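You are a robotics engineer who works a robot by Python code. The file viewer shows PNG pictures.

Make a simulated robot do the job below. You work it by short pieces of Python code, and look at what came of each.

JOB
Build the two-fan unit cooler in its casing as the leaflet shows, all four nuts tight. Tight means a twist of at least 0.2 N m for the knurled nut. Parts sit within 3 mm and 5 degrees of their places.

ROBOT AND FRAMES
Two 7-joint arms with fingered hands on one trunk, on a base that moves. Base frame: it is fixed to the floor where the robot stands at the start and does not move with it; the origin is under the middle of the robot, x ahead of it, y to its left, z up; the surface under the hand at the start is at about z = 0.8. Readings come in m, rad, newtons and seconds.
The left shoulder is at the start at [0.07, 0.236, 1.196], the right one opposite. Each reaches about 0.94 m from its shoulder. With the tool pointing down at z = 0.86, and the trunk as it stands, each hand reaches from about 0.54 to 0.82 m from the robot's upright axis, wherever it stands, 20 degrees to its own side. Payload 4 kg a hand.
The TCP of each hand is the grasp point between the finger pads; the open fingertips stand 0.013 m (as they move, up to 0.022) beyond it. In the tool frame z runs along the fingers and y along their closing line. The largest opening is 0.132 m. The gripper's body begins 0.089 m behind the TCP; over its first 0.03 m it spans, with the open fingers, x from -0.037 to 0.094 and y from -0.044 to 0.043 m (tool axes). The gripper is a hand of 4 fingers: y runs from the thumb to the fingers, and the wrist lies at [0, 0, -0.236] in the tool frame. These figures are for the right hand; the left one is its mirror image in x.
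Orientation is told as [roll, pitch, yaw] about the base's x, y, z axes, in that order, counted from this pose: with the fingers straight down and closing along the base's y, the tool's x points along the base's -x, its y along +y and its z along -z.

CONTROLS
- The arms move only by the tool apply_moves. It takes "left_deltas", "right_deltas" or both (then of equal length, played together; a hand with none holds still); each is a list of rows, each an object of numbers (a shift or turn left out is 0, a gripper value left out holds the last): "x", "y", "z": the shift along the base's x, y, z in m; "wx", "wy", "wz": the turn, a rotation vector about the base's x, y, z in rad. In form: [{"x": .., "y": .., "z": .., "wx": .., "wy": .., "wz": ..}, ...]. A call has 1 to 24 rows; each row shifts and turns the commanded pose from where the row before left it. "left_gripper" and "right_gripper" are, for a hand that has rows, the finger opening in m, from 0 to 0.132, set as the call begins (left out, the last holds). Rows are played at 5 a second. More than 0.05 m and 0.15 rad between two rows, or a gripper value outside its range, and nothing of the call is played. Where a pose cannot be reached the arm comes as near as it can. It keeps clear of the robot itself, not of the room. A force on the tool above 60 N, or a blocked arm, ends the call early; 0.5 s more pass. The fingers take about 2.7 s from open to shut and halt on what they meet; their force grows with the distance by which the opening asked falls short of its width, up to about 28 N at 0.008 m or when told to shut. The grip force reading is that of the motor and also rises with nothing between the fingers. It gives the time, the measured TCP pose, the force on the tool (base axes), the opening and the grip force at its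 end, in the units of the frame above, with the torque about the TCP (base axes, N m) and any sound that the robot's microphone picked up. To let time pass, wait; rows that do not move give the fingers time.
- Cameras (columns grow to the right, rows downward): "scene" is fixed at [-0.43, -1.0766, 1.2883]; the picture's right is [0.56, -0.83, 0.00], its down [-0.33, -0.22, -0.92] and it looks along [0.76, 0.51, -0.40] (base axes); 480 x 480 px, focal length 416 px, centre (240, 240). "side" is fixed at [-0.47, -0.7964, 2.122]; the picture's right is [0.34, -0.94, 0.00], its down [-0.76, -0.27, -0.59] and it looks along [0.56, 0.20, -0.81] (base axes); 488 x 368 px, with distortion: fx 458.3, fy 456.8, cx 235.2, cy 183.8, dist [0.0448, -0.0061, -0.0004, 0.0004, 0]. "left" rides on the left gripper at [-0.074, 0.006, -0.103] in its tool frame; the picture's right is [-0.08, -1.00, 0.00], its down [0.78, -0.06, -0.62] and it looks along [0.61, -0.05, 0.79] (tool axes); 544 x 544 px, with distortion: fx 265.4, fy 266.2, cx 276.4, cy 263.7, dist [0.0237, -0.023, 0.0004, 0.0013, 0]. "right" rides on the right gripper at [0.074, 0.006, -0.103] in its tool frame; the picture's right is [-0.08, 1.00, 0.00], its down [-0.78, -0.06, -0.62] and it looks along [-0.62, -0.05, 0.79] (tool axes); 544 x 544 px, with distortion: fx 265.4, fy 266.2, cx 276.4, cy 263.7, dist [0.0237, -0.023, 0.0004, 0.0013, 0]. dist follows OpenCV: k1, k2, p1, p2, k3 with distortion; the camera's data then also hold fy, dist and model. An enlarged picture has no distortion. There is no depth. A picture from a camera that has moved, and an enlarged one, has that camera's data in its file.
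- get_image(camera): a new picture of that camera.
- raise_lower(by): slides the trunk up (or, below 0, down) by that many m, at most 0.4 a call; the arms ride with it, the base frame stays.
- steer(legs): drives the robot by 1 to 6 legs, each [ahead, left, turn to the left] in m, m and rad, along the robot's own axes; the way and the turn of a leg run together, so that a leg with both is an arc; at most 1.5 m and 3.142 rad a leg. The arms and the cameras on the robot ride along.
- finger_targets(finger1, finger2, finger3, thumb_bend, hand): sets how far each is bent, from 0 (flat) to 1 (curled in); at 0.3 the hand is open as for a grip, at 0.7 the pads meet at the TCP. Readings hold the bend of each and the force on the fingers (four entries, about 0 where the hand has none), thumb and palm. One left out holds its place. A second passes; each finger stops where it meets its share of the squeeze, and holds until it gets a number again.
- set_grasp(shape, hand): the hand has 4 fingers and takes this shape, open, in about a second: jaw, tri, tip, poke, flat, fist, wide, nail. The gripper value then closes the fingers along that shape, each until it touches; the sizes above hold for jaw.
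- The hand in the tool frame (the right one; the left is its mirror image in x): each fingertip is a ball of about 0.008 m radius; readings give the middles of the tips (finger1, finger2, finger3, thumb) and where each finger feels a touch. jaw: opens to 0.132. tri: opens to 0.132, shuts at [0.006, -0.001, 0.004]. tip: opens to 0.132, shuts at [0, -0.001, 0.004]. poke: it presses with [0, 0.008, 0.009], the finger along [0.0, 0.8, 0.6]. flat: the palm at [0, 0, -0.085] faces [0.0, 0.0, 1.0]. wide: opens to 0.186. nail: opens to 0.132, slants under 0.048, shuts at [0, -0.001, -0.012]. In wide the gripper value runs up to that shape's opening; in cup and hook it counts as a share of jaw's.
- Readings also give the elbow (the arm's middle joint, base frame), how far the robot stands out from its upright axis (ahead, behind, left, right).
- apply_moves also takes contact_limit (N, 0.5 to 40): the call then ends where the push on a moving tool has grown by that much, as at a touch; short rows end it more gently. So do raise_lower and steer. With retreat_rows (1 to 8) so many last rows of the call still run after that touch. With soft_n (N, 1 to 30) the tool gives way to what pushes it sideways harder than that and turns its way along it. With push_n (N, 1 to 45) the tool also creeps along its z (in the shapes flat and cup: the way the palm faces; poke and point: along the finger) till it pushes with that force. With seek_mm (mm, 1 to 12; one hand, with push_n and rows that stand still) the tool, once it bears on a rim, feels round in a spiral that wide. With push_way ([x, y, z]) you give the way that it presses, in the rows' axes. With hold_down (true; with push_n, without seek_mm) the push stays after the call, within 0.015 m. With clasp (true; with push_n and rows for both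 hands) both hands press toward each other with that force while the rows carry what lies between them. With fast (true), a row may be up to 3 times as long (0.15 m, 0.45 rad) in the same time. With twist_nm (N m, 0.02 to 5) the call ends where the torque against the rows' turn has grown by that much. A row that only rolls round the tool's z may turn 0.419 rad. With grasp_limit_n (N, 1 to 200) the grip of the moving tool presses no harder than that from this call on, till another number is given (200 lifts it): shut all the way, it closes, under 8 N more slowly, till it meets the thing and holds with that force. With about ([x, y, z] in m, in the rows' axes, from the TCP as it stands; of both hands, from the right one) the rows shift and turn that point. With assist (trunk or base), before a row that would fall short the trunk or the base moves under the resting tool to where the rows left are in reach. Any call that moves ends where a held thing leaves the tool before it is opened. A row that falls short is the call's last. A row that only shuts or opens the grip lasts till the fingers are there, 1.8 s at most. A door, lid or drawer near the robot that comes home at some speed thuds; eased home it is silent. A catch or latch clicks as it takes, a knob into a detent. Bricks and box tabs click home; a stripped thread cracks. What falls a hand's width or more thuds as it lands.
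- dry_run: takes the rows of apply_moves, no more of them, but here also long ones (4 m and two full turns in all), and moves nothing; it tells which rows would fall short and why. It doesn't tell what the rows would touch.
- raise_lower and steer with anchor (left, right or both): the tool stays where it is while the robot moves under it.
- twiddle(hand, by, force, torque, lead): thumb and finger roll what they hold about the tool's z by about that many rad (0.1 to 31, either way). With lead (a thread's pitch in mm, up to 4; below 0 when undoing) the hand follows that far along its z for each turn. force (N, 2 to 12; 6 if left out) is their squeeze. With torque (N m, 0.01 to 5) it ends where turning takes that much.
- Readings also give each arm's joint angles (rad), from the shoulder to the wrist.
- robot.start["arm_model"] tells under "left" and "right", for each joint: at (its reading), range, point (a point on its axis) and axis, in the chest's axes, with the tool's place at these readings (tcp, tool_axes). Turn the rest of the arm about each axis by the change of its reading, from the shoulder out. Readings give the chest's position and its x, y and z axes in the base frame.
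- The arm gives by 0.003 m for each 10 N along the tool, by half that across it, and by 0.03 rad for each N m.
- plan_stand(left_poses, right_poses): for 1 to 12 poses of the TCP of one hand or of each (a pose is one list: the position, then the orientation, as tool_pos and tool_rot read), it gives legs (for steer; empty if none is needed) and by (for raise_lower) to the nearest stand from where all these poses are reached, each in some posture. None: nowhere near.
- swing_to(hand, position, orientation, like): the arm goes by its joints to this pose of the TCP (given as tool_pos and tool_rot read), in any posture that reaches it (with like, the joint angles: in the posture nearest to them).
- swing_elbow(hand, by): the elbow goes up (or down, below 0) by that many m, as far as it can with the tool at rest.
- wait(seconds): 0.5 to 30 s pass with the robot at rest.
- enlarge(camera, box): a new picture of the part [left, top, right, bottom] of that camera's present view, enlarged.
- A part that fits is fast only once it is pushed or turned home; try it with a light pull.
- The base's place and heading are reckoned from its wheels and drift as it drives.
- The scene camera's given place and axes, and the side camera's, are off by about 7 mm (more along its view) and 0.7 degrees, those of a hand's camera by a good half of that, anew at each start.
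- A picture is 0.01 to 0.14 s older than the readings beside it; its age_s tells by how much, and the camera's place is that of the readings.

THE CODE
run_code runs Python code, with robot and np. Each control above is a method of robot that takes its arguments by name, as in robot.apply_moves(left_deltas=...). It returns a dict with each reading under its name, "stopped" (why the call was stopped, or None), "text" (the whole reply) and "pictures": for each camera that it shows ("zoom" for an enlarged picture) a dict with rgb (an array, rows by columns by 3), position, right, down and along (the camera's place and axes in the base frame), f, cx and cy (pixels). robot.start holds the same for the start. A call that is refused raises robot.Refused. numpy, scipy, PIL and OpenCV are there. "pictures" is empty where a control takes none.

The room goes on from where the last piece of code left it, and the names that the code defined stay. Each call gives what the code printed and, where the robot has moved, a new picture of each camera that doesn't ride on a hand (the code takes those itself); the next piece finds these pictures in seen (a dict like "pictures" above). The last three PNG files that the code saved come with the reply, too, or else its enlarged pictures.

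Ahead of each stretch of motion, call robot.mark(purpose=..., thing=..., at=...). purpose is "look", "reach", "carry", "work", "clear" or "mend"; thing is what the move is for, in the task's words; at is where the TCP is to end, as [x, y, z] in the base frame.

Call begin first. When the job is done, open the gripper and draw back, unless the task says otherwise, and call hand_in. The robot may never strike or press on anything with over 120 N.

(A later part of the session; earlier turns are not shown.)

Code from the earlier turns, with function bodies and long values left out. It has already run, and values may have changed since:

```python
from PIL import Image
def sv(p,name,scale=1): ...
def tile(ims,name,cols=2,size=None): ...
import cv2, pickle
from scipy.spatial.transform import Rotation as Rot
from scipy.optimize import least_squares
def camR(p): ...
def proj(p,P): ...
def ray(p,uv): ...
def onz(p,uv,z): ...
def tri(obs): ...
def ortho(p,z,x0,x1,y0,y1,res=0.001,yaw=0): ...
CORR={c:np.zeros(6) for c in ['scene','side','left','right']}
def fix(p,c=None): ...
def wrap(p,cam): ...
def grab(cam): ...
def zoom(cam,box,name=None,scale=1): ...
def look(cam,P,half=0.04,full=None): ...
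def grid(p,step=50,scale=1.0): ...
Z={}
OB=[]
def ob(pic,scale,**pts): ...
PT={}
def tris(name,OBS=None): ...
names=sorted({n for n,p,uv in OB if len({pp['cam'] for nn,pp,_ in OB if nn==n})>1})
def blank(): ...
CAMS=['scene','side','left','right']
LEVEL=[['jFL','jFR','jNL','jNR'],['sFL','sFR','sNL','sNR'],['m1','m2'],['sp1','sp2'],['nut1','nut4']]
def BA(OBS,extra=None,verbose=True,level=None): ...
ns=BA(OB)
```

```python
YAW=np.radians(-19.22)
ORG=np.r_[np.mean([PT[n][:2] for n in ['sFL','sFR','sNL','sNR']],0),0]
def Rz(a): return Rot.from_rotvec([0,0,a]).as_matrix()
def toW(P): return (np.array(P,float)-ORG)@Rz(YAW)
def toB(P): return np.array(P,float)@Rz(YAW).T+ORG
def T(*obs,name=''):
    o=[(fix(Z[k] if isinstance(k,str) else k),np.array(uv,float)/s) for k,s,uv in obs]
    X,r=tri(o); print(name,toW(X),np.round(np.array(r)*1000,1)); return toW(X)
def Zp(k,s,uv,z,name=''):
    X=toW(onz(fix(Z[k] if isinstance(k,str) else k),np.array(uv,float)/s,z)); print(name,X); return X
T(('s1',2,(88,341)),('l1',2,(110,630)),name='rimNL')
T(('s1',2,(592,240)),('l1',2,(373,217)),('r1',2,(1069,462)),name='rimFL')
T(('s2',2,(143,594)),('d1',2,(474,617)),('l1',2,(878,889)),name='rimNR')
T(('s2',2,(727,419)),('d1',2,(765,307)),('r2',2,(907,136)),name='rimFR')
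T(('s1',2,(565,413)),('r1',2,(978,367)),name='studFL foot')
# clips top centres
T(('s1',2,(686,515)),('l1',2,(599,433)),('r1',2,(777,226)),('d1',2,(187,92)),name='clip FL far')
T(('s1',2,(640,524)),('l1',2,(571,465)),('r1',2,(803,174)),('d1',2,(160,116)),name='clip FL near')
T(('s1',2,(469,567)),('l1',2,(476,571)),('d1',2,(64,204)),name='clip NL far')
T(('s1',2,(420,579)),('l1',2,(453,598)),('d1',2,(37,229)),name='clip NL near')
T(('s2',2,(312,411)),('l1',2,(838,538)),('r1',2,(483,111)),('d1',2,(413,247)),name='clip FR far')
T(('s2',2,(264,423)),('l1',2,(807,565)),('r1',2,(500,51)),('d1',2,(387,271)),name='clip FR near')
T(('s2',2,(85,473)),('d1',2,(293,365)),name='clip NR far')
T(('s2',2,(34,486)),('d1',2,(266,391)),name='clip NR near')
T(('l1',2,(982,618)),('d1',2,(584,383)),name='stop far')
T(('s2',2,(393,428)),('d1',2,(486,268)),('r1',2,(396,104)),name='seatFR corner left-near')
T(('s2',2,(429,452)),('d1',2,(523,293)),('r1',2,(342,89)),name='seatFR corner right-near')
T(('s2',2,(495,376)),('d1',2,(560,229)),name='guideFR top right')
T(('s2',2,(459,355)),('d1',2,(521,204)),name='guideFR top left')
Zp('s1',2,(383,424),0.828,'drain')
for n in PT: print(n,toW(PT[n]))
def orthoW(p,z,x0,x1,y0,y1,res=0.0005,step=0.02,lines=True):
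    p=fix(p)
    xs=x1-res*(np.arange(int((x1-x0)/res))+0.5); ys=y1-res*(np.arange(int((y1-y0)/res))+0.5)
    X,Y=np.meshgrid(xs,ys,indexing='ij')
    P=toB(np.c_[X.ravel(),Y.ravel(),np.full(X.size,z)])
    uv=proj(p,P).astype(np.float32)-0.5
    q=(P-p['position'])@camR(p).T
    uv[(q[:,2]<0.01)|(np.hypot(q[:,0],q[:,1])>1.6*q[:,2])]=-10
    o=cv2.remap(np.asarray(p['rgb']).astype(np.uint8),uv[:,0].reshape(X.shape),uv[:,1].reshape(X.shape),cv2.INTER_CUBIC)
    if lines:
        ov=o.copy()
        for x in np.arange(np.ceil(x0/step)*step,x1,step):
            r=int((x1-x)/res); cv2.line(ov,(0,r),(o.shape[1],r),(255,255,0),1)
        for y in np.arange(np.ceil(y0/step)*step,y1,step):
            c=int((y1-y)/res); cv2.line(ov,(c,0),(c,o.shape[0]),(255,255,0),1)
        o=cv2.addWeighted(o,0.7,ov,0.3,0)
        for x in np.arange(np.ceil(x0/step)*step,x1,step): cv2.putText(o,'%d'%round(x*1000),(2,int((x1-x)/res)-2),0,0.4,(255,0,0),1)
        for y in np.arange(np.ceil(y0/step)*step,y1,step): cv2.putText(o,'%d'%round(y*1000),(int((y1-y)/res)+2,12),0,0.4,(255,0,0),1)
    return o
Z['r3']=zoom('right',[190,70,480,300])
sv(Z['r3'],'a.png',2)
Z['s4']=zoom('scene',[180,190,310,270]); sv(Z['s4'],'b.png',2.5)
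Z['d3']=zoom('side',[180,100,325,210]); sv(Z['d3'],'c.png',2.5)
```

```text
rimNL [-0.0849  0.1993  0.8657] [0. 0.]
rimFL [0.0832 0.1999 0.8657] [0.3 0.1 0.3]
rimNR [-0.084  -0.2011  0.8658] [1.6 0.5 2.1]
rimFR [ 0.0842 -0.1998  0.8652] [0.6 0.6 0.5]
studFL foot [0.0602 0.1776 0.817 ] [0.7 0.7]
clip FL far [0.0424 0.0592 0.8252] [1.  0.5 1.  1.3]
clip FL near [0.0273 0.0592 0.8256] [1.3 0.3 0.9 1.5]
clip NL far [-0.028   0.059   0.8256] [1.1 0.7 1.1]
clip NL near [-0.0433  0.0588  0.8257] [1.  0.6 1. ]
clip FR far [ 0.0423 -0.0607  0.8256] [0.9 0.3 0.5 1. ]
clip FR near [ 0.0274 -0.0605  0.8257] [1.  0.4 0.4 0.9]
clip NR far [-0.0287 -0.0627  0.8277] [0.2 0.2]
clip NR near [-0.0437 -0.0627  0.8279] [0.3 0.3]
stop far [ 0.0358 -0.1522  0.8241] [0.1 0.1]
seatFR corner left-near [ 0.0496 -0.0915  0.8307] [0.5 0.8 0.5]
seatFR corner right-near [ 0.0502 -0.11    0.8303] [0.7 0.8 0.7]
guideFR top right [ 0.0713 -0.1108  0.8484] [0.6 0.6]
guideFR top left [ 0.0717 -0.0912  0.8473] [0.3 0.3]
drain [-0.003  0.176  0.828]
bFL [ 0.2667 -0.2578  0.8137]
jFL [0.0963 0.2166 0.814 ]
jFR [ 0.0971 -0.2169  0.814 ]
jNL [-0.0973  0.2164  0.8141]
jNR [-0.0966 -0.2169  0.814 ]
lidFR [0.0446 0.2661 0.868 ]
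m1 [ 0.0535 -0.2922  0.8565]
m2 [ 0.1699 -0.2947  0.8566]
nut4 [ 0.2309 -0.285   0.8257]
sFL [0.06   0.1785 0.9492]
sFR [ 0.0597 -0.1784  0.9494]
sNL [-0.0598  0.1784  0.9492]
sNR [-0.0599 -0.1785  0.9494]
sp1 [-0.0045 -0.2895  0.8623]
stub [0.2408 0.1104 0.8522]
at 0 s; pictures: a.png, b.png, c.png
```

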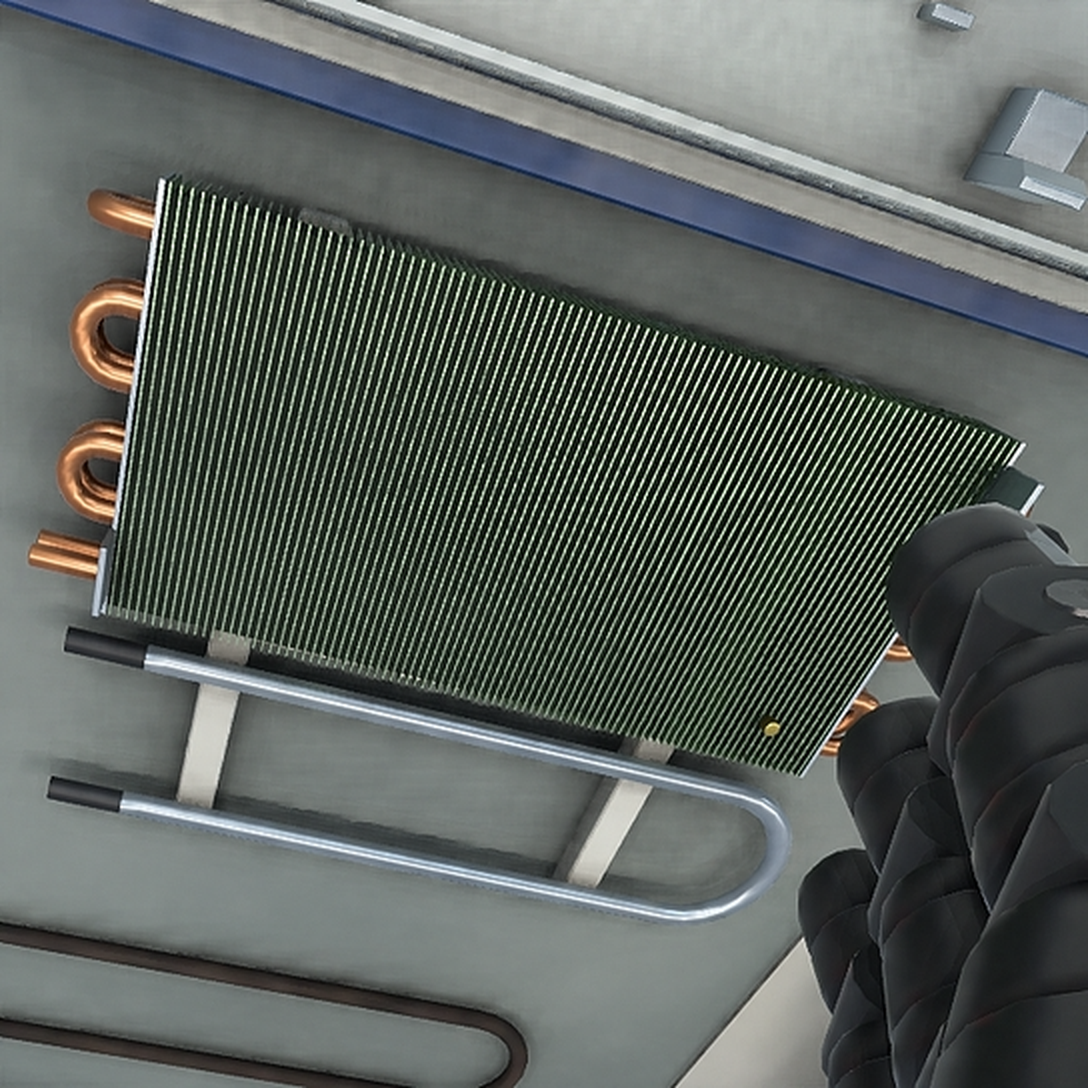

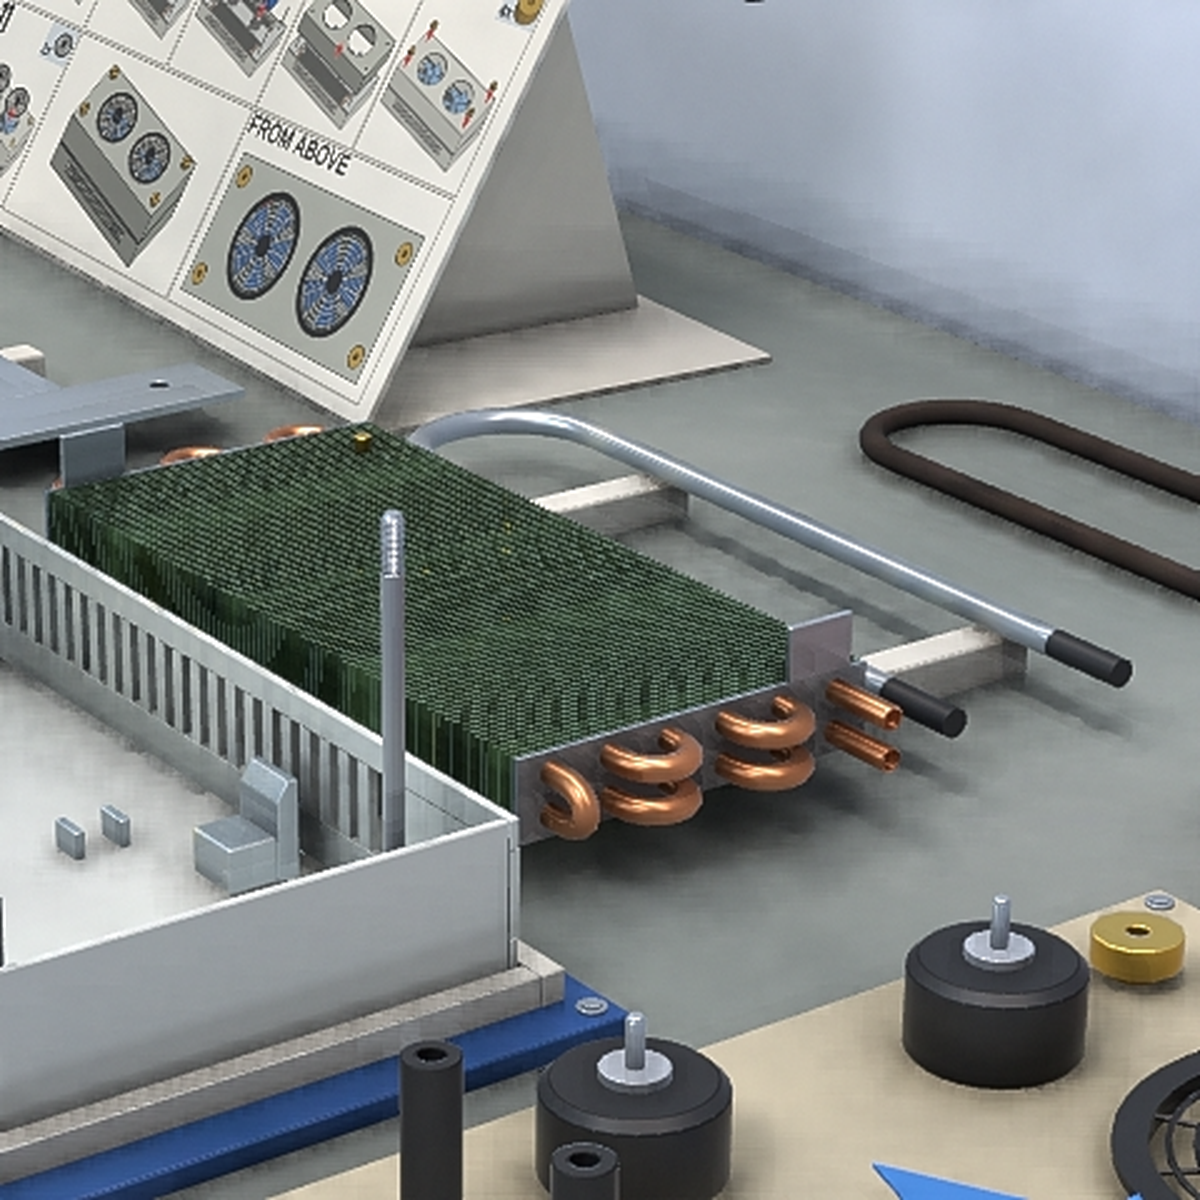

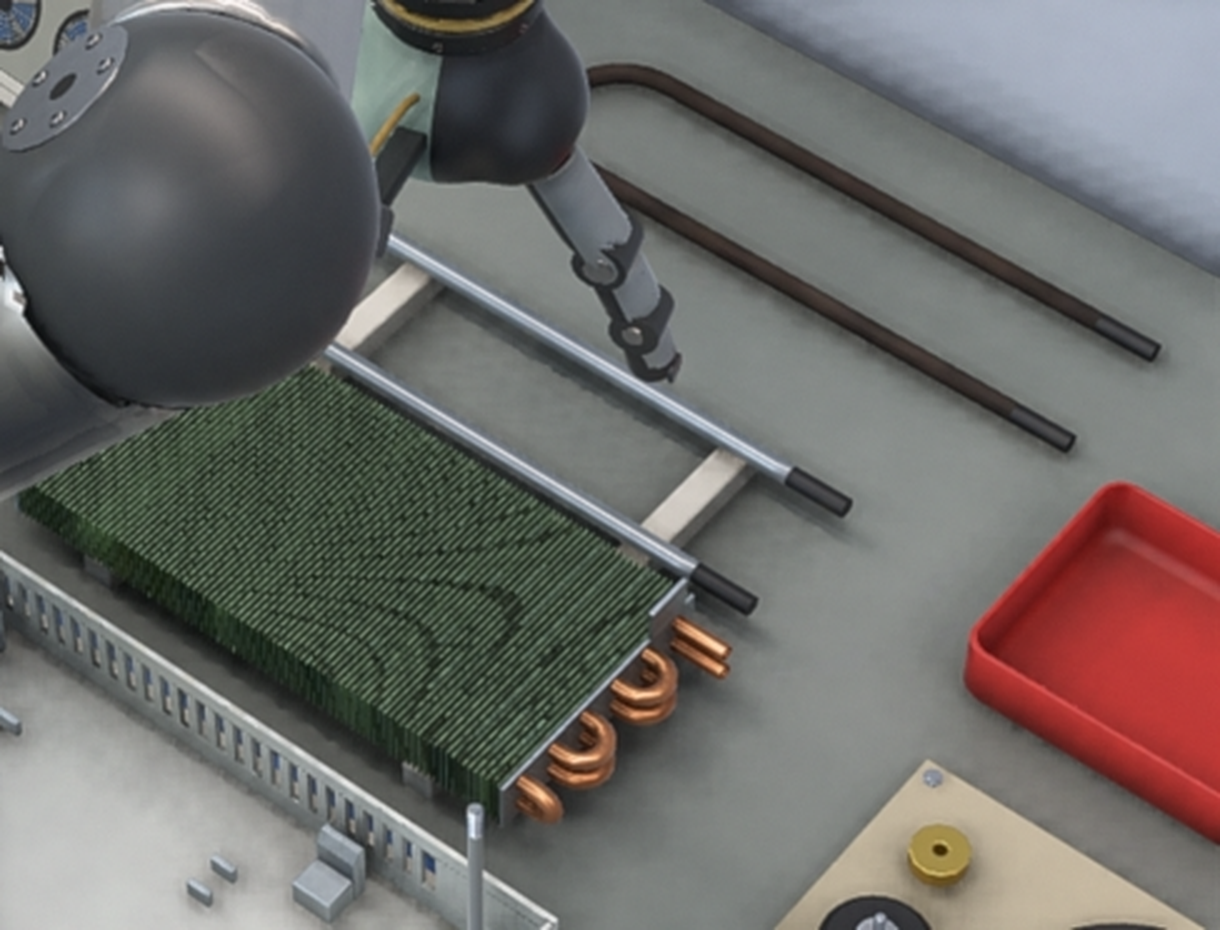

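```python
def A(name,*obs):
    for k,s,uv in obs: OB.append((name,Z[k] if isinstance(k,str) else k,np.array(uv,float)/s))
A('rimNL',('s1',2,(88,341)),('l1',2,(110,630)))
A('rimFL',('s1',2,(592,240)),('l1',2,(373,217)),('r1',2,(1069,462)))
A('rimNR',('s2',2,(143,594)),('d1',2,(474,617)))
A('rimFR',('s2',2,(727,419)),('d1',2,(765,307)),('r2',2,(907,136)))
A('c1',('s1',2,(686,515)),('l1',2,(599,433)),('r1',2,(777,226)),('d1',2,(187,92)))
A('c2',('s1',2,(640,524)),('l1',2,(571,465)),('r1',2,(803,174)),('d1',2,(160,116)))
A('c3',('s1',2,(469,567)),('l1',2,(476,571)),('d1',2,(64,204)))
A('c4',('s1',2,(420,579)),('l1',2,(453,598)),('d1',2,(37,229)))
A('c5',('s2',2,(312,411)),('l1',2,(838,538)),('r1',2,(483,111)),('d1',2,(413,247)))
A('c6',('s2',2,(264,423)),('l1',2,(807,565)),('r1',2,(500,51)),('d1',2,(387,271)))
A('c7',('s2',2,(85,473)),('d1',2,(293,365)))
A('c8',('s2',2,(34,486)),('d1',2,(266,391)))
A('hFend',('s4',2.5,(1123,672)),('d3',2.5,(847,509)),('r3',2,(50,786)))
A('hNend',('s4',2.5,(958,723)),('d3',2.5,(752,605)),('r3',2,(67,638)))
A('hFj',('s4',2.5,(1052,641)),('d3',2.5,(790,477)),('r3',2,(123,800)))
A('coilNR',('s4',2.5,(516,758)),('d3',2.5,(503,793)),('r3',2,(160,179)))
A('coilNL',('s4',2.5,(48,490)),('r3',2,(1025,444)),('l1',2,(643,134)))
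A('tabRf',('s4',2.5,(850,611)),('d3',2.5,(686,580)),('r3',2,(95,615)))
A('tabRn',('s4',2.5,(789,626)),('d3',2.5,(650,615)),('r3',2,(104,549)))
A('tabLn',('s4',2.5,(60,433)),('l1',2,(692,129)),('r3',2,(1043,485)))
A('tabLf',('s4',2.5,(122,423)),('l1',2,(759,41)))
A('coilFL',('s4',2.5,(365,422)),('r3',2,(805,776)))
A('stub',('r3',2,(772,729)),('s4',2.5,(363,437)))
LEVEL+= [['rimNL','rimFL','rimNR','rimFR'],['c%d'%i for i in range(1,9)],['hFend','hNend','hFj'],['coilNR','coilNL','coilFL'],['tabRf','tabRn','tabLn','tabLf']]
ns=BA(OB)
def setW():
    global ORG,YAW
    S=np.array([PT[n] for n in ['sFL','sFR','sNL','sNR']]); ORG=np.r_[S[:,:2].mean(0),0]
    d=(S[0]+S[2]-S[1]-S[3]); YAW=np.arctan2(d[1],d[0])-np.pi/2
    print('ORG',ORG,np.degrees(YAW))
setW()
for n in ns: print(n,toW(PT[n]))
blank()
```

```text
scene deg [-0.54  0.52  0.85] mm [ 1.5 -1.7  6.3] sd [0.07 0.12 0.08] [2.9 2.3 3.8]
side deg [-0.67  0.19 -0.53] mm [ 6.9  2.8 -6. ] sd [0.13 0.12 0.13] [3.5 3.5 4.6]
left deg [-0.02  0.18 -0.22] mm [ 1.6  2.9 -0.6] sd [0.12 0.12 0.13] [2.2 2.3 1.8]
right deg [-0.23  0.04 -0.19] mm [ 3.8 -1.   2.7] sd [0.15 0.11 0.13] [2.1 1.7 2. ]
rms 0.6218426321087451 worst [('coilFL', 'scene', array([-0.4, -2. ])), ('jNR', 'scene', array([-0.5, -1.9])), ('hNend', 'side', array([0.6, 1.5])), ('c1', 'right', array([ 1.1, -1.5]))]
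ORG [ 0.3126 -0.3329  0.    ] -19.225858979101478
bFL [ 0.2656 -0.2577  0.8148]
c1 [0.0427 0.0596 0.8267]
c2 [0.0276 0.0598 0.8268]
c3 [-0.0275  0.06    0.8268]
c4 [-0.0426  0.0598  0.8268]
c5 [ 0.0423 -0.0601  0.8267]
c6 [ 0.0273 -0.0599  0.8268]
c7 [-0.0273 -0.0601  0.8268]
c8 [-0.0423 -0.0599  0.8268]
coilFL [0.2585 0.1367 0.8486]
coilNL [0.1299 0.1355 0.8487]
coilNR [ 0.1292 -0.1363  0.8487]
hFend [ 0.3536 -0.15    0.8272]
hFj [ 0.3528 -0.1194  0.8273]
hNend [ 0.2843 -0.1498  0.8271]
jFL [0.0963 0.2161 0.8149]
jFR [ 0.0964 -0.2165  0.815 ]
jNL [-0.097   0.2159  0.8149]
jNR [-0.0964 -0.2157  0.8148]
lidFR [0.0444 0.2655 0.8685]
m1 [ 0.053  -0.2916  0.8574]
m2 [ 0.169  -0.2945  0.8575]
nut4 [ 0.2298 -0.2848  0.8268]
rimFL [0.083  0.1996 0.8662]
rimFR [ 0.0838 -0.1994  0.8662]
rimNL [-0.0848  0.1988  0.8662]
rimNR [-0.0827 -0.2004  0.8662]
sFL [0.0598 0.178  0.9496]
sFR [ 0.0598 -0.1779  0.9498]
sNL [-0.0598  0.178   0.9496]
sNR [-0.0598 -0.178   0.9498]
sp1 [-0.0047 -0.2887  0.8628]
stub [0.2405 0.1104 0.8528]
tabLf [0.1598 0.1359 0.8667]
tabLn [0.1365 0.136  0.8669]
tabRf [ 0.2515 -0.1364  0.8667]
tabRn [ 0.228  -0.136   0.8667]
at 0 s; pictures: z.png
```

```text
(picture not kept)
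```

```python
Z['s5']=zoom('scene',[190,265,290,365]); Z['s6']=zoom('scene',[255,300,365,410]); Z['d4']=zoom('side',[222,230,362,336])
sv(Z['s5'],'a.png',2.2); sv(Z['s6'],'b.png',2.2); sv(Z['d4'],'c.png',3)
```

```text
at 0 s; pictures: a.png, b.png, c.png
```

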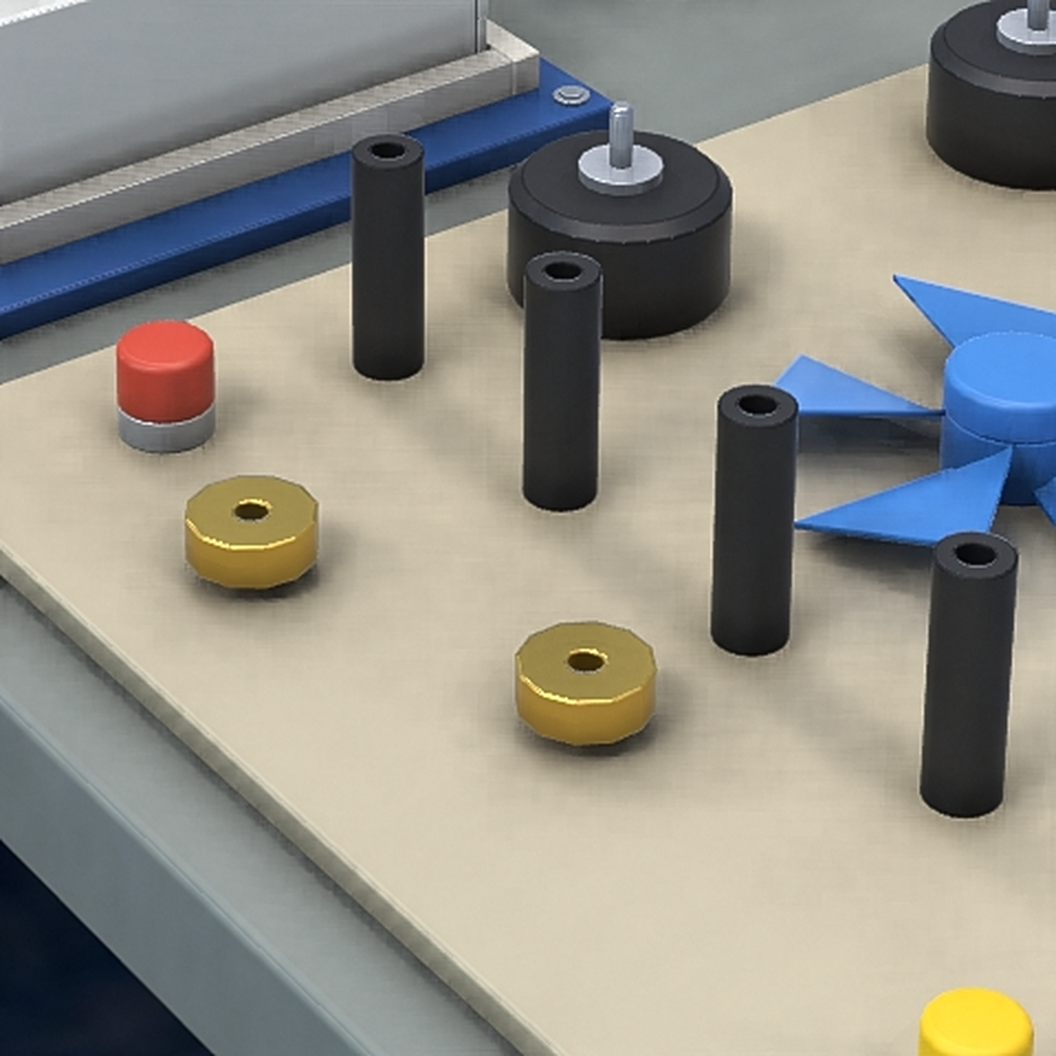

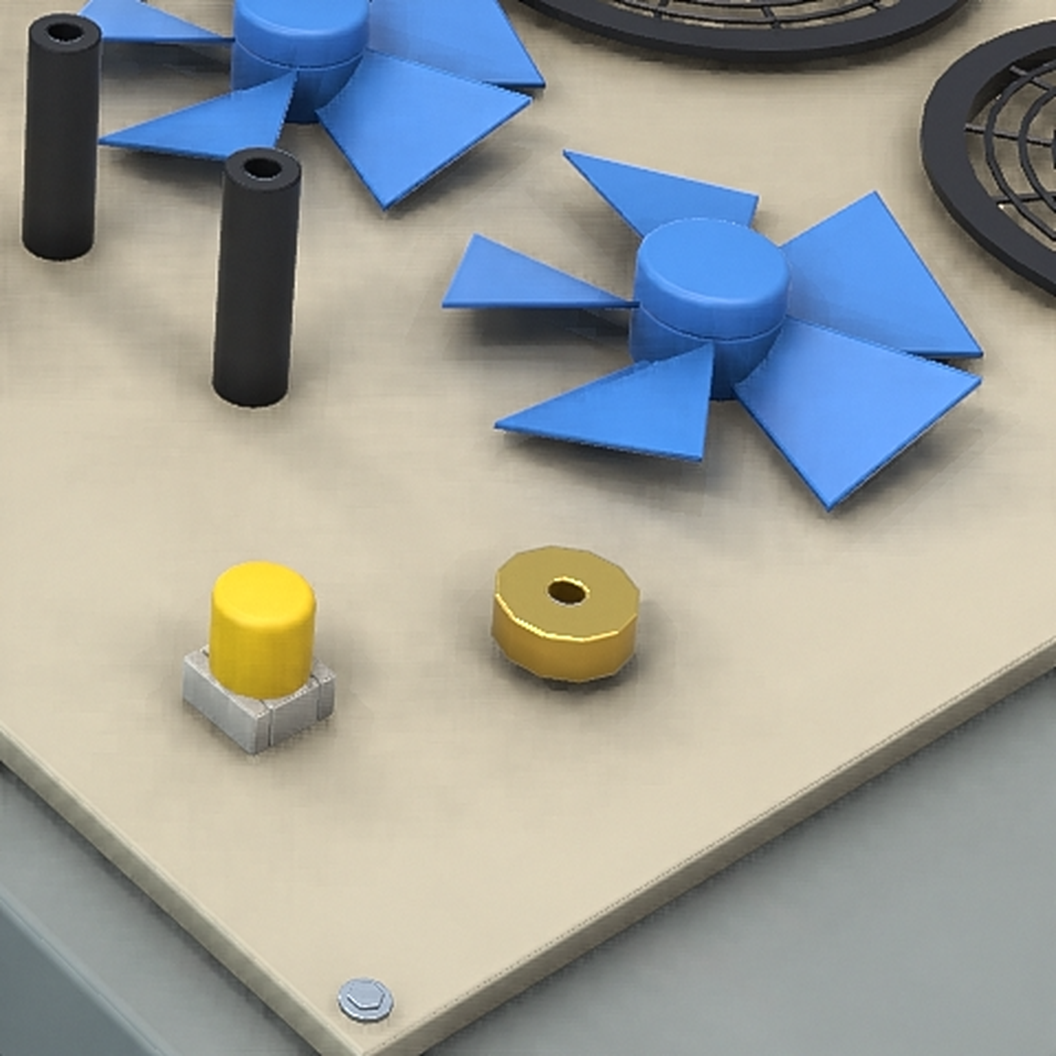

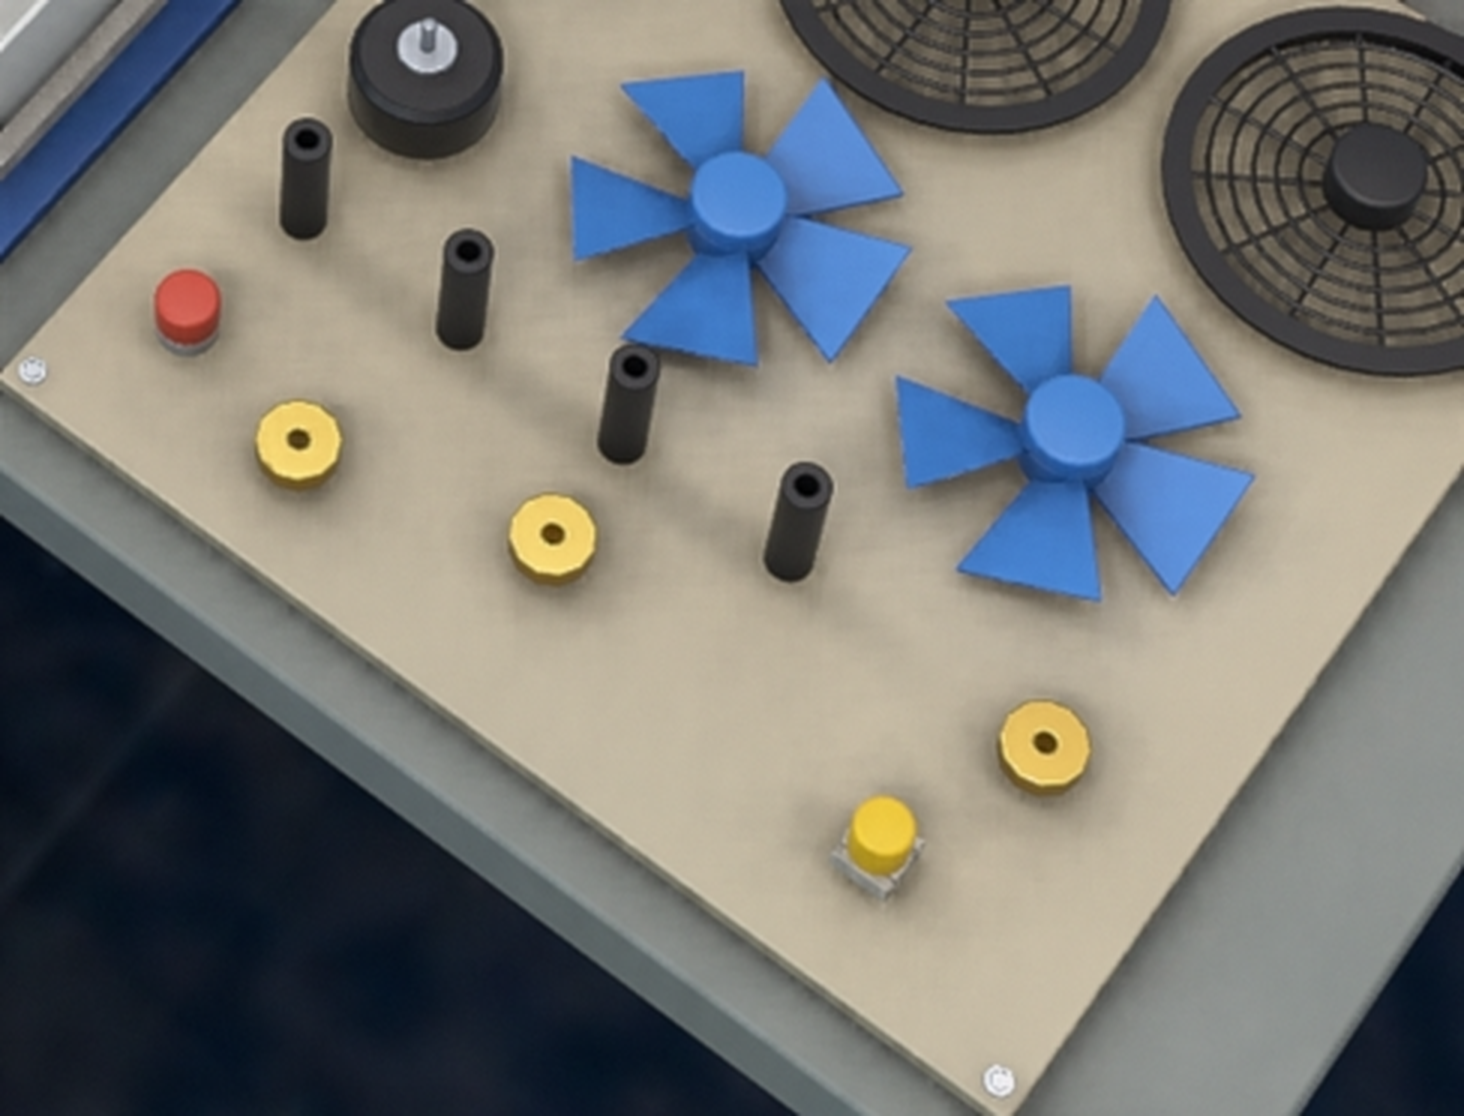

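```python
A('sp1',('s5',2.2,(388,149)),('d4',3,(307,139)))
A('sp2',('s5',2.2,(563,270)),('d4',3,(468,250)))
A('sp3',('s5',2.2,(757,404)),('d4',3,(635,365)),('s6',2.2,(65,32)))
A('sp4',('s5',2.2,(975,553)),('d4',3,(806,485)),('s6',2.2,(262,167)))
A('nut1',('s5',2.2,(251,510)),('d4',3,(298,438)))
A('nut2',('s5',2.2,(586,659)),('d4',3,(553,533)))
A('nut3',('s6',2.2,(567,590)),('d4',3,(1045,742)))
A('bNR',('s6',2.2,(366,997)),('d4',3,(999,1080)))
A('bNL',('s2',2,(218,915)),('d4',3,(32,370)))
A('cap',('s5',2.2,(166,342)),('d4',3,(187,296)))
A('plug',('s6',2.2,(264,589)),('d4',3,(885,824)))
A('fan2',('s6',2.2,(714,258)),('d4',3,(1075,418)),('s3',2,(762,735)))
A('fan1',('s3',2,(350,478)),('d4',3,(738,194)),('d2',2,(377,609)))
A('g1',('s3',2,(761,338)),('d2',2,(579,390)))
A('ft1',('s3',2,(237,396)),('d4',3,(622,86)))
A('ft2',('s6',2.2,(564,152)),('d4',3,(947,301)))
A('ft3',('s6',2.2,(829,511)),('d4',3,(1174,595)))
A('ft4',('s6',2.2,(981,379)),('d4',3,(1254,476)))
LEVEL=[g for g in LEVEL if g[0] not in('sp1','nut1')]+[['sp1','sp2','sp3','sp4'],['nut1','nut2','nut3','nut4'],['bNR','bNL','bFL'],['fan1','fan2']]
ns=BA(OB); setW()
for n in ns:
    if n[0] in 'bnfgpm' or n[:2] in('sp','ca','sF','sN'): print(n,toW(PT[n]))
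Z['s7']=zoom('scene',[55,165,185,245]); Z['d5']=zoom('side',[35,75,175,181]); Z['l3']=zoom('left',[0,0,400,300])
sv(Z['s7'],'a.png',2.4); sv(Z['d5'],'b.png',2.4); sv(Z['l3'],'c.png',2)
```

```text
scene deg [-0.55  0.5   0.87] mm [ 0.1 -2.9 10. ] sd [0.06 0.12 0.07] [2.9 2.3 3.7]
side deg [-0.62  0.22 -0.46] mm [ 7.1  0.9 -2.6] sd [0.12 0.12 0.12] [3.5 3.3 4.4]
left deg [-0.07  0.27 -0.16] mm [ 3.1  4.4 -0.1] sd [0.11 0.11 0.12] [2.5 2.5 1.8]
right deg [-0.25  0.06 -0.15] mm [ 4.6 -1.1  2.5] sd [0.15 0.11 0.12] [2.3 1.7 2.1]
rms 6.55690645972528 worst [('sp2', 'scene', array([-92.2, -63.5])), ('coilFL', 'scene', array([-0.5, -2. ])), ('jNR', 'scene', array([-0.2, -1.6])), ('c1', 'right', array([ 1.1, -1.6]))]
ORG [ 0.3124 -0.3328  0.    ] -19.181312236123233
bFL [ 0.2646 -0.2568  0.8162]
bNL [-0.0966 -0.2563  0.8161]
bNR [-0.0968 -0.5984  0.8162]
cap [-0.0556 -0.2831  0.8343]
fan1 [ 0.0733 -0.3928  0.8379]
fan2 [ 0.0736 -0.5119  0.838 ]
ft1 [ 0.0859 -0.3416  0.83  ]
ft2 [ 0.0863 -0.4602  0.8297]
ft3 [ 0.0535 -0.5614  0.8182]
ft4 [ 0.094  -0.5614  0.8304]
g1 [ 0.1967 -0.3985  0.8355]
m1 [ 0.0527 -0.2906  0.8587]
m2 [ 0.1683 -0.2934  0.8588]
nut1 [-0.0695 -0.336   0.8285]
nut2 [-0.0471 -0.4119  0.8284]
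nut3 [-0.0121 -0.5575  0.8284]
nut4 [ 0.2288 -0.2838  0.8284]
plug [-0.0652 -0.537   0.8401]
sFL [0.0596 0.177  0.9504]
sFR [ 0.0596 -0.1771  0.9505]
sNL [-0.0596  0.1771  0.9504]
sNR [-0.0596 -0.177   0.9505]
sp1 [-0.005  -0.288   0.8644]
sp2 [-0.0048 -0.3484  0.8643]
sp3 [-0.0051 -0.4075  0.8644]
sp4 [-0.0053 -0.4671  0.8644]
at 0 s; pictures: a.png, b.png, c.png
```

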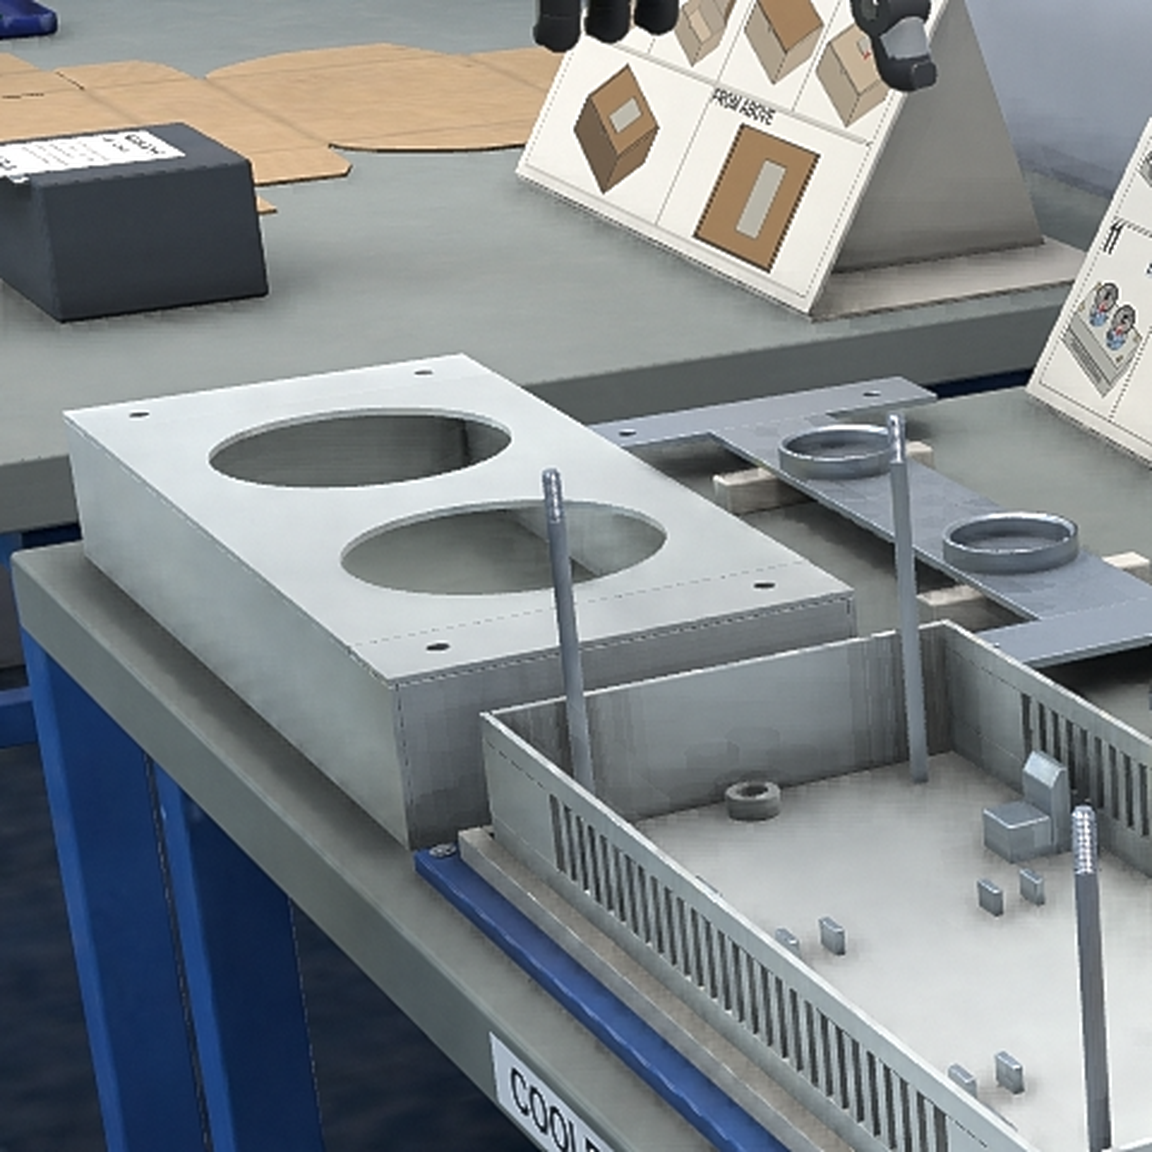

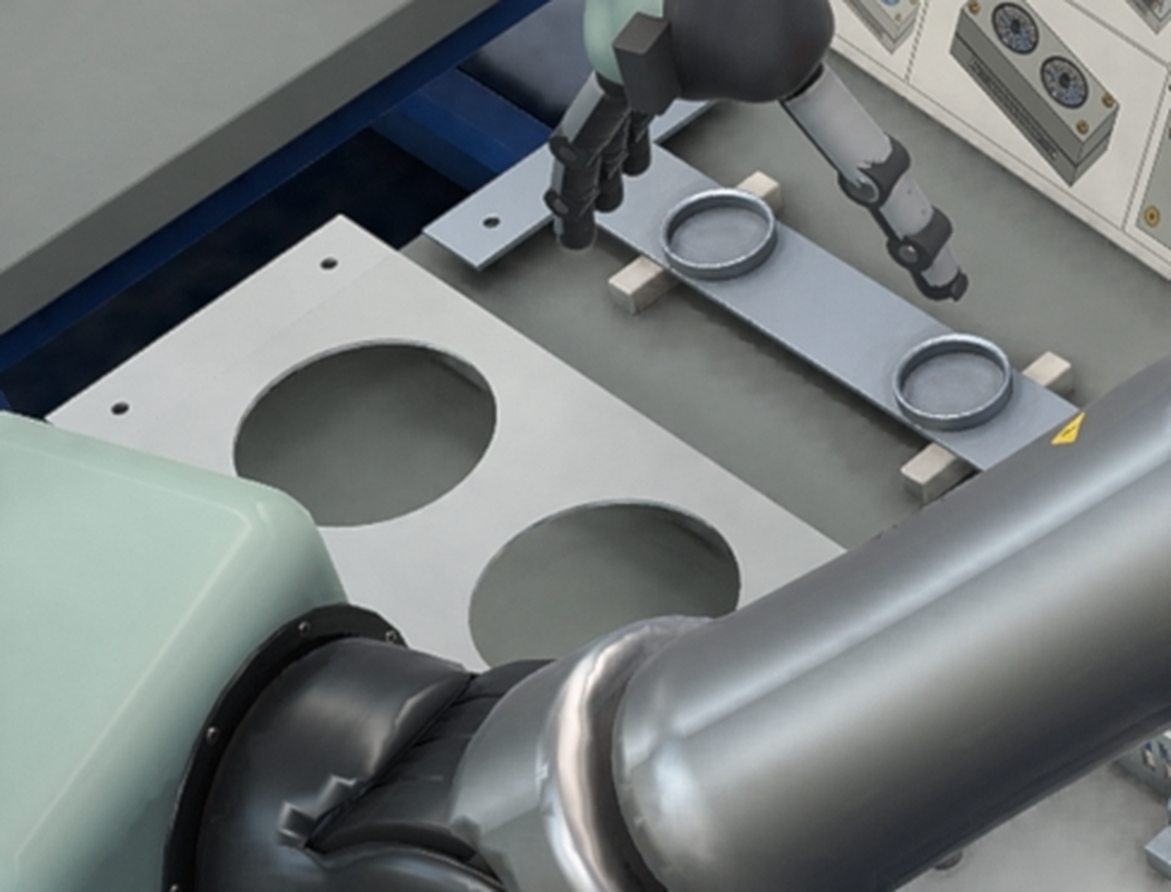

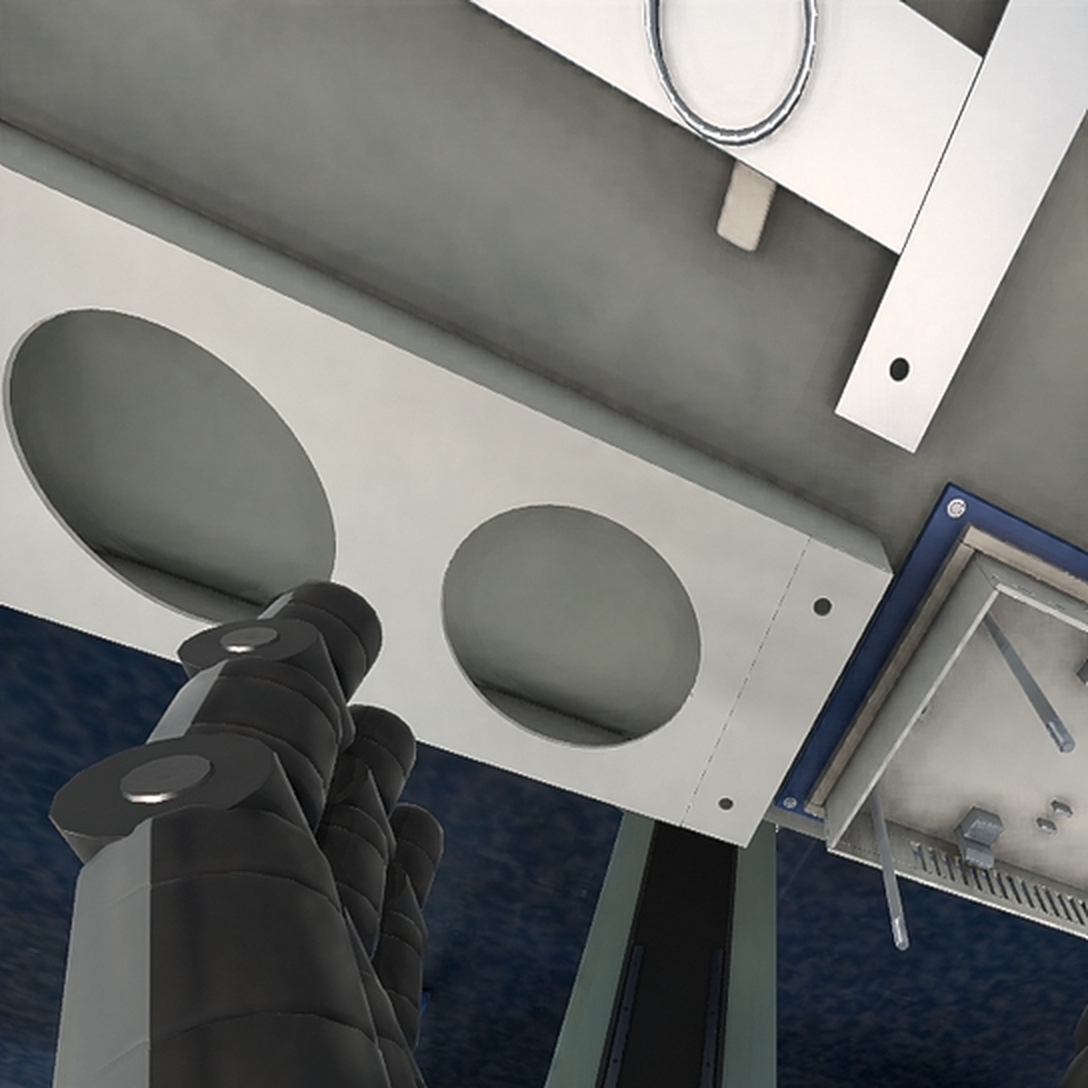

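```python
OB=[o for o in OB if not(o[0]=='sp2' and o[1] is Z['s3'])]
A('sp3',('s3',2,(113,511))); A('sp4',('s3',2,(310,648)))
A('lidFR',('s7',2.4,(765,585)),('l3',2,(822,606)))
A('lidNR',('s7',2.4,(437,647)),('l3',2,(726,804)))
A('lidNL',('s7',2.4,(139,414)),('d5',2.4,(121,408)))
A('lidFL',('s7',2.4,(423,372)),('d5',2.4,(329,263)))
A('brNL',('s7',2.4,(628,433)),('d5',2.4,(491,222)))
A('brNR',('l3',2,(899,369)))
A('ringL',('s7',2.4,(841,444)),('d5',2.4,(719,227)))
A('ringR',('s7',2.4,(1011,534)),('d5',2.4,(953,375)))
LEVEL+=[['lidFR','lidNR','lidNL','lidFL'],['brNL','brNR'],['ringL','ringR']]
ns=BA(OB); setW()
for n in ns:
    if n[:2] in('li','br','ri','sF','sN'): print(n,toW(PT[n]))
zb=PT['brNR'][2]
Zp('s7',2.4,(872,394),zb,'brFL'); Zp('s4',2.5,(159,383),zb,'brFR')
for uv in [(835,411),(914,452),(901,254),(980,58)]: Zp('l3',2,uv,zb,'br corner')
zl=PT['lidFR'][2]
for uv in [(892,574),(747,847)]: Zp('l3',2,uv,zl,'lid corner')
for uv in [(63,412),(462,354),(397,683),(853,592)]: Zp('s7',2.4,uv,zl,'lid corner')
print('robot origin in W',toW([0,0,0]))
AM=robot.start['arm_model']
def fk(side,q,full=False):
    m=AM[side]; R=np.eye(3); t=np.zeros(3); pts=[]; axs=[]
    for i in range(7):
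        a=np.array(m['axis'][i]); a=a/np.linalg.norm(a); p=np.array(m['point'][i])
        pts.append(R@p+t); axs.append(R@a)
        Ri=Rot.from_rotvec(a*(q[i]-m['at'][i])).as_matrix()
        t=t+R@(p-Ri@p); R=R@Ri
    P=R@np.array(m['tcp'])+t; Rt=R@np.array(m['tool_axes']).T
    return (P,Rt,np.array(pts),np.array(axs)) if full else (P,Rt)
for s in ['left','right']:
    P,Rt,pts,axs=fk(s,np.zeros(7),True); print(s,P,'\n',Rt,'\n',pts,'\n',axs)
blank()
```

```text
scene deg [-0.56  0.5   0.86] mm [ 0.9 -1.   6.5] sd [0.05 0.12 0.07] [2.9 2.2 3.9]
side deg [-0.54  0.17 -0.38] mm [ 6.2 -0.1 -6.8] sd [0.11 0.11 0.12] [3.4 3.2 4.7]
left deg [-0.07  0.29 -0.15] mm [ 2.3  3.4 -0.3] sd [0.11 0.1  0.12] [2.4 2.4 1.8]
right deg [-0.29  0.06 -0.14] mm [ 4.2 -1.2  3.1] sd [0.14 0.11 0.12] [2.1 1.7 2.1]
rms 0.6219044131932467 worst [('ringL', 'scene', array([ 2.2, -0.4])), ('c2', 'side', array([ 1.1, -1.9])), ('c1', 'right', array([ 1.1, -1.9])), ('m2', 'side', array([0.1, 1.8]))]
ORG [ 0.3123 -0.3328  0.    ] -19.188978354813006
brNL [0.1356 0.6299 0.8248]
brNR [0.1341 0.271  0.8249]
lidFL [0.0454 0.624  0.8679]
lidFR [0.0446 0.2654 0.868 ]
lidNL [-0.0741  0.6238  0.8679]
lidNR [-0.0754  0.2649  0.868 ]
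rimFL [0.0831 0.1994 0.8658]
rimFR [ 0.0837 -0.1993  0.8657]
rimNL [-0.0847  0.1988  0.8658]
rimNR [-0.0829 -0.2005  0.8658]
ringL [0.1963 0.5324 0.8332]
ringR [0.1965 0.3722 0.8331]
sFL [0.0598 0.1776 0.9491]
sFR [ 0.0598 -0.1776  0.9492]
sNL [-0.0598  0.1777  0.9491]
sNR [-0.0598 -0.1776  0.9492]
brFL [0.2552 0.6289 0.8249]
brFR [0.2557 0.2746 0.8249]
br corner [0.11   0.2885 0.8249]
br corner [0.1098 0.2492 0.8249]
br corner [0.1665 0.2887 0.8249]
br corner [0.2212 0.29   0.8249]
lid corner [0.0692 0.244  0.868 ]
lid corner [-0.0994  0.2428  0.868 ]
lid corner [-0.0996  0.6425  0.868 ]
lid corner [0.0692 0.6431 0.868 ]
lid corner [-0.0988  0.2369  0.868 ]
lid corner [0.0674 0.2404 0.868 ]
robot origin in W [-0.4043  0.2116  0.    ]
left [ 0.0691  0.236  -0.9421] 
 [[-0.0001  1.      0.0029]
 [ 1.      0.0001 -0.0019]
 [-0.0019  0.0029 -1.    ]] 
 [[ 0.0664  0.1646  0.0002]
 [ 0.0664  0.2378  0.0001]
 [ 0.0667  0.2376 -0.1041]
 [ 0.0988  0.2371 -0.3471]
 [ 0.0683  0.2366 -0.6274]
 [ 0.0685  0.2364 -0.7058]
 [ 0.0686  0.2363 -0.7608]] 
 [[ 0.     -1.      0.0019]
 [ 1.     -0.      0.003 ]
 [-0.0031  0.0019  1.    ]
 [ 0.0001 -1.      0.0019]
 [ 1.      0.0001  0.003 ]
 [ 0.0001 -1.      0.0019]
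 [-0.0029  0.0019  1.    ]]
right [ 0.0693 -0.2349 -0.9415] 
 [[ 0.0001  1.      0.0031]
 [ 1.     -0.0001 -0.0019]
 [-0.0019  0.0031 -1.    ]] 
 [[ 0.0664 -0.16    0.0008]
 [ 0.0664 -0.2332  0.0009]
 [ 0.0666 -0.2334 -0.1034]
 [ 0.0988 -0.2339 -0.3464]
 [ 0.0683 -0.2344 -0.6266]
 [ 0.0685 -0.2345 -0.7051]
 [ 0.0687 -0.2346 -0.7601]] 
 [[ 0.     -1.      0.0019]
 [-1.      0.     -0.003 ]
 [ 0.0031 -0.0019 -1.    ]
 [-0.0001 -1.      0.0019]
 [-1.      0.0001 -0.0031]
 [-0.     -1.      0.0019]
 [ 0.0031 -0.0019 -1.    ]]
at 0 s; pictures: z.png
```

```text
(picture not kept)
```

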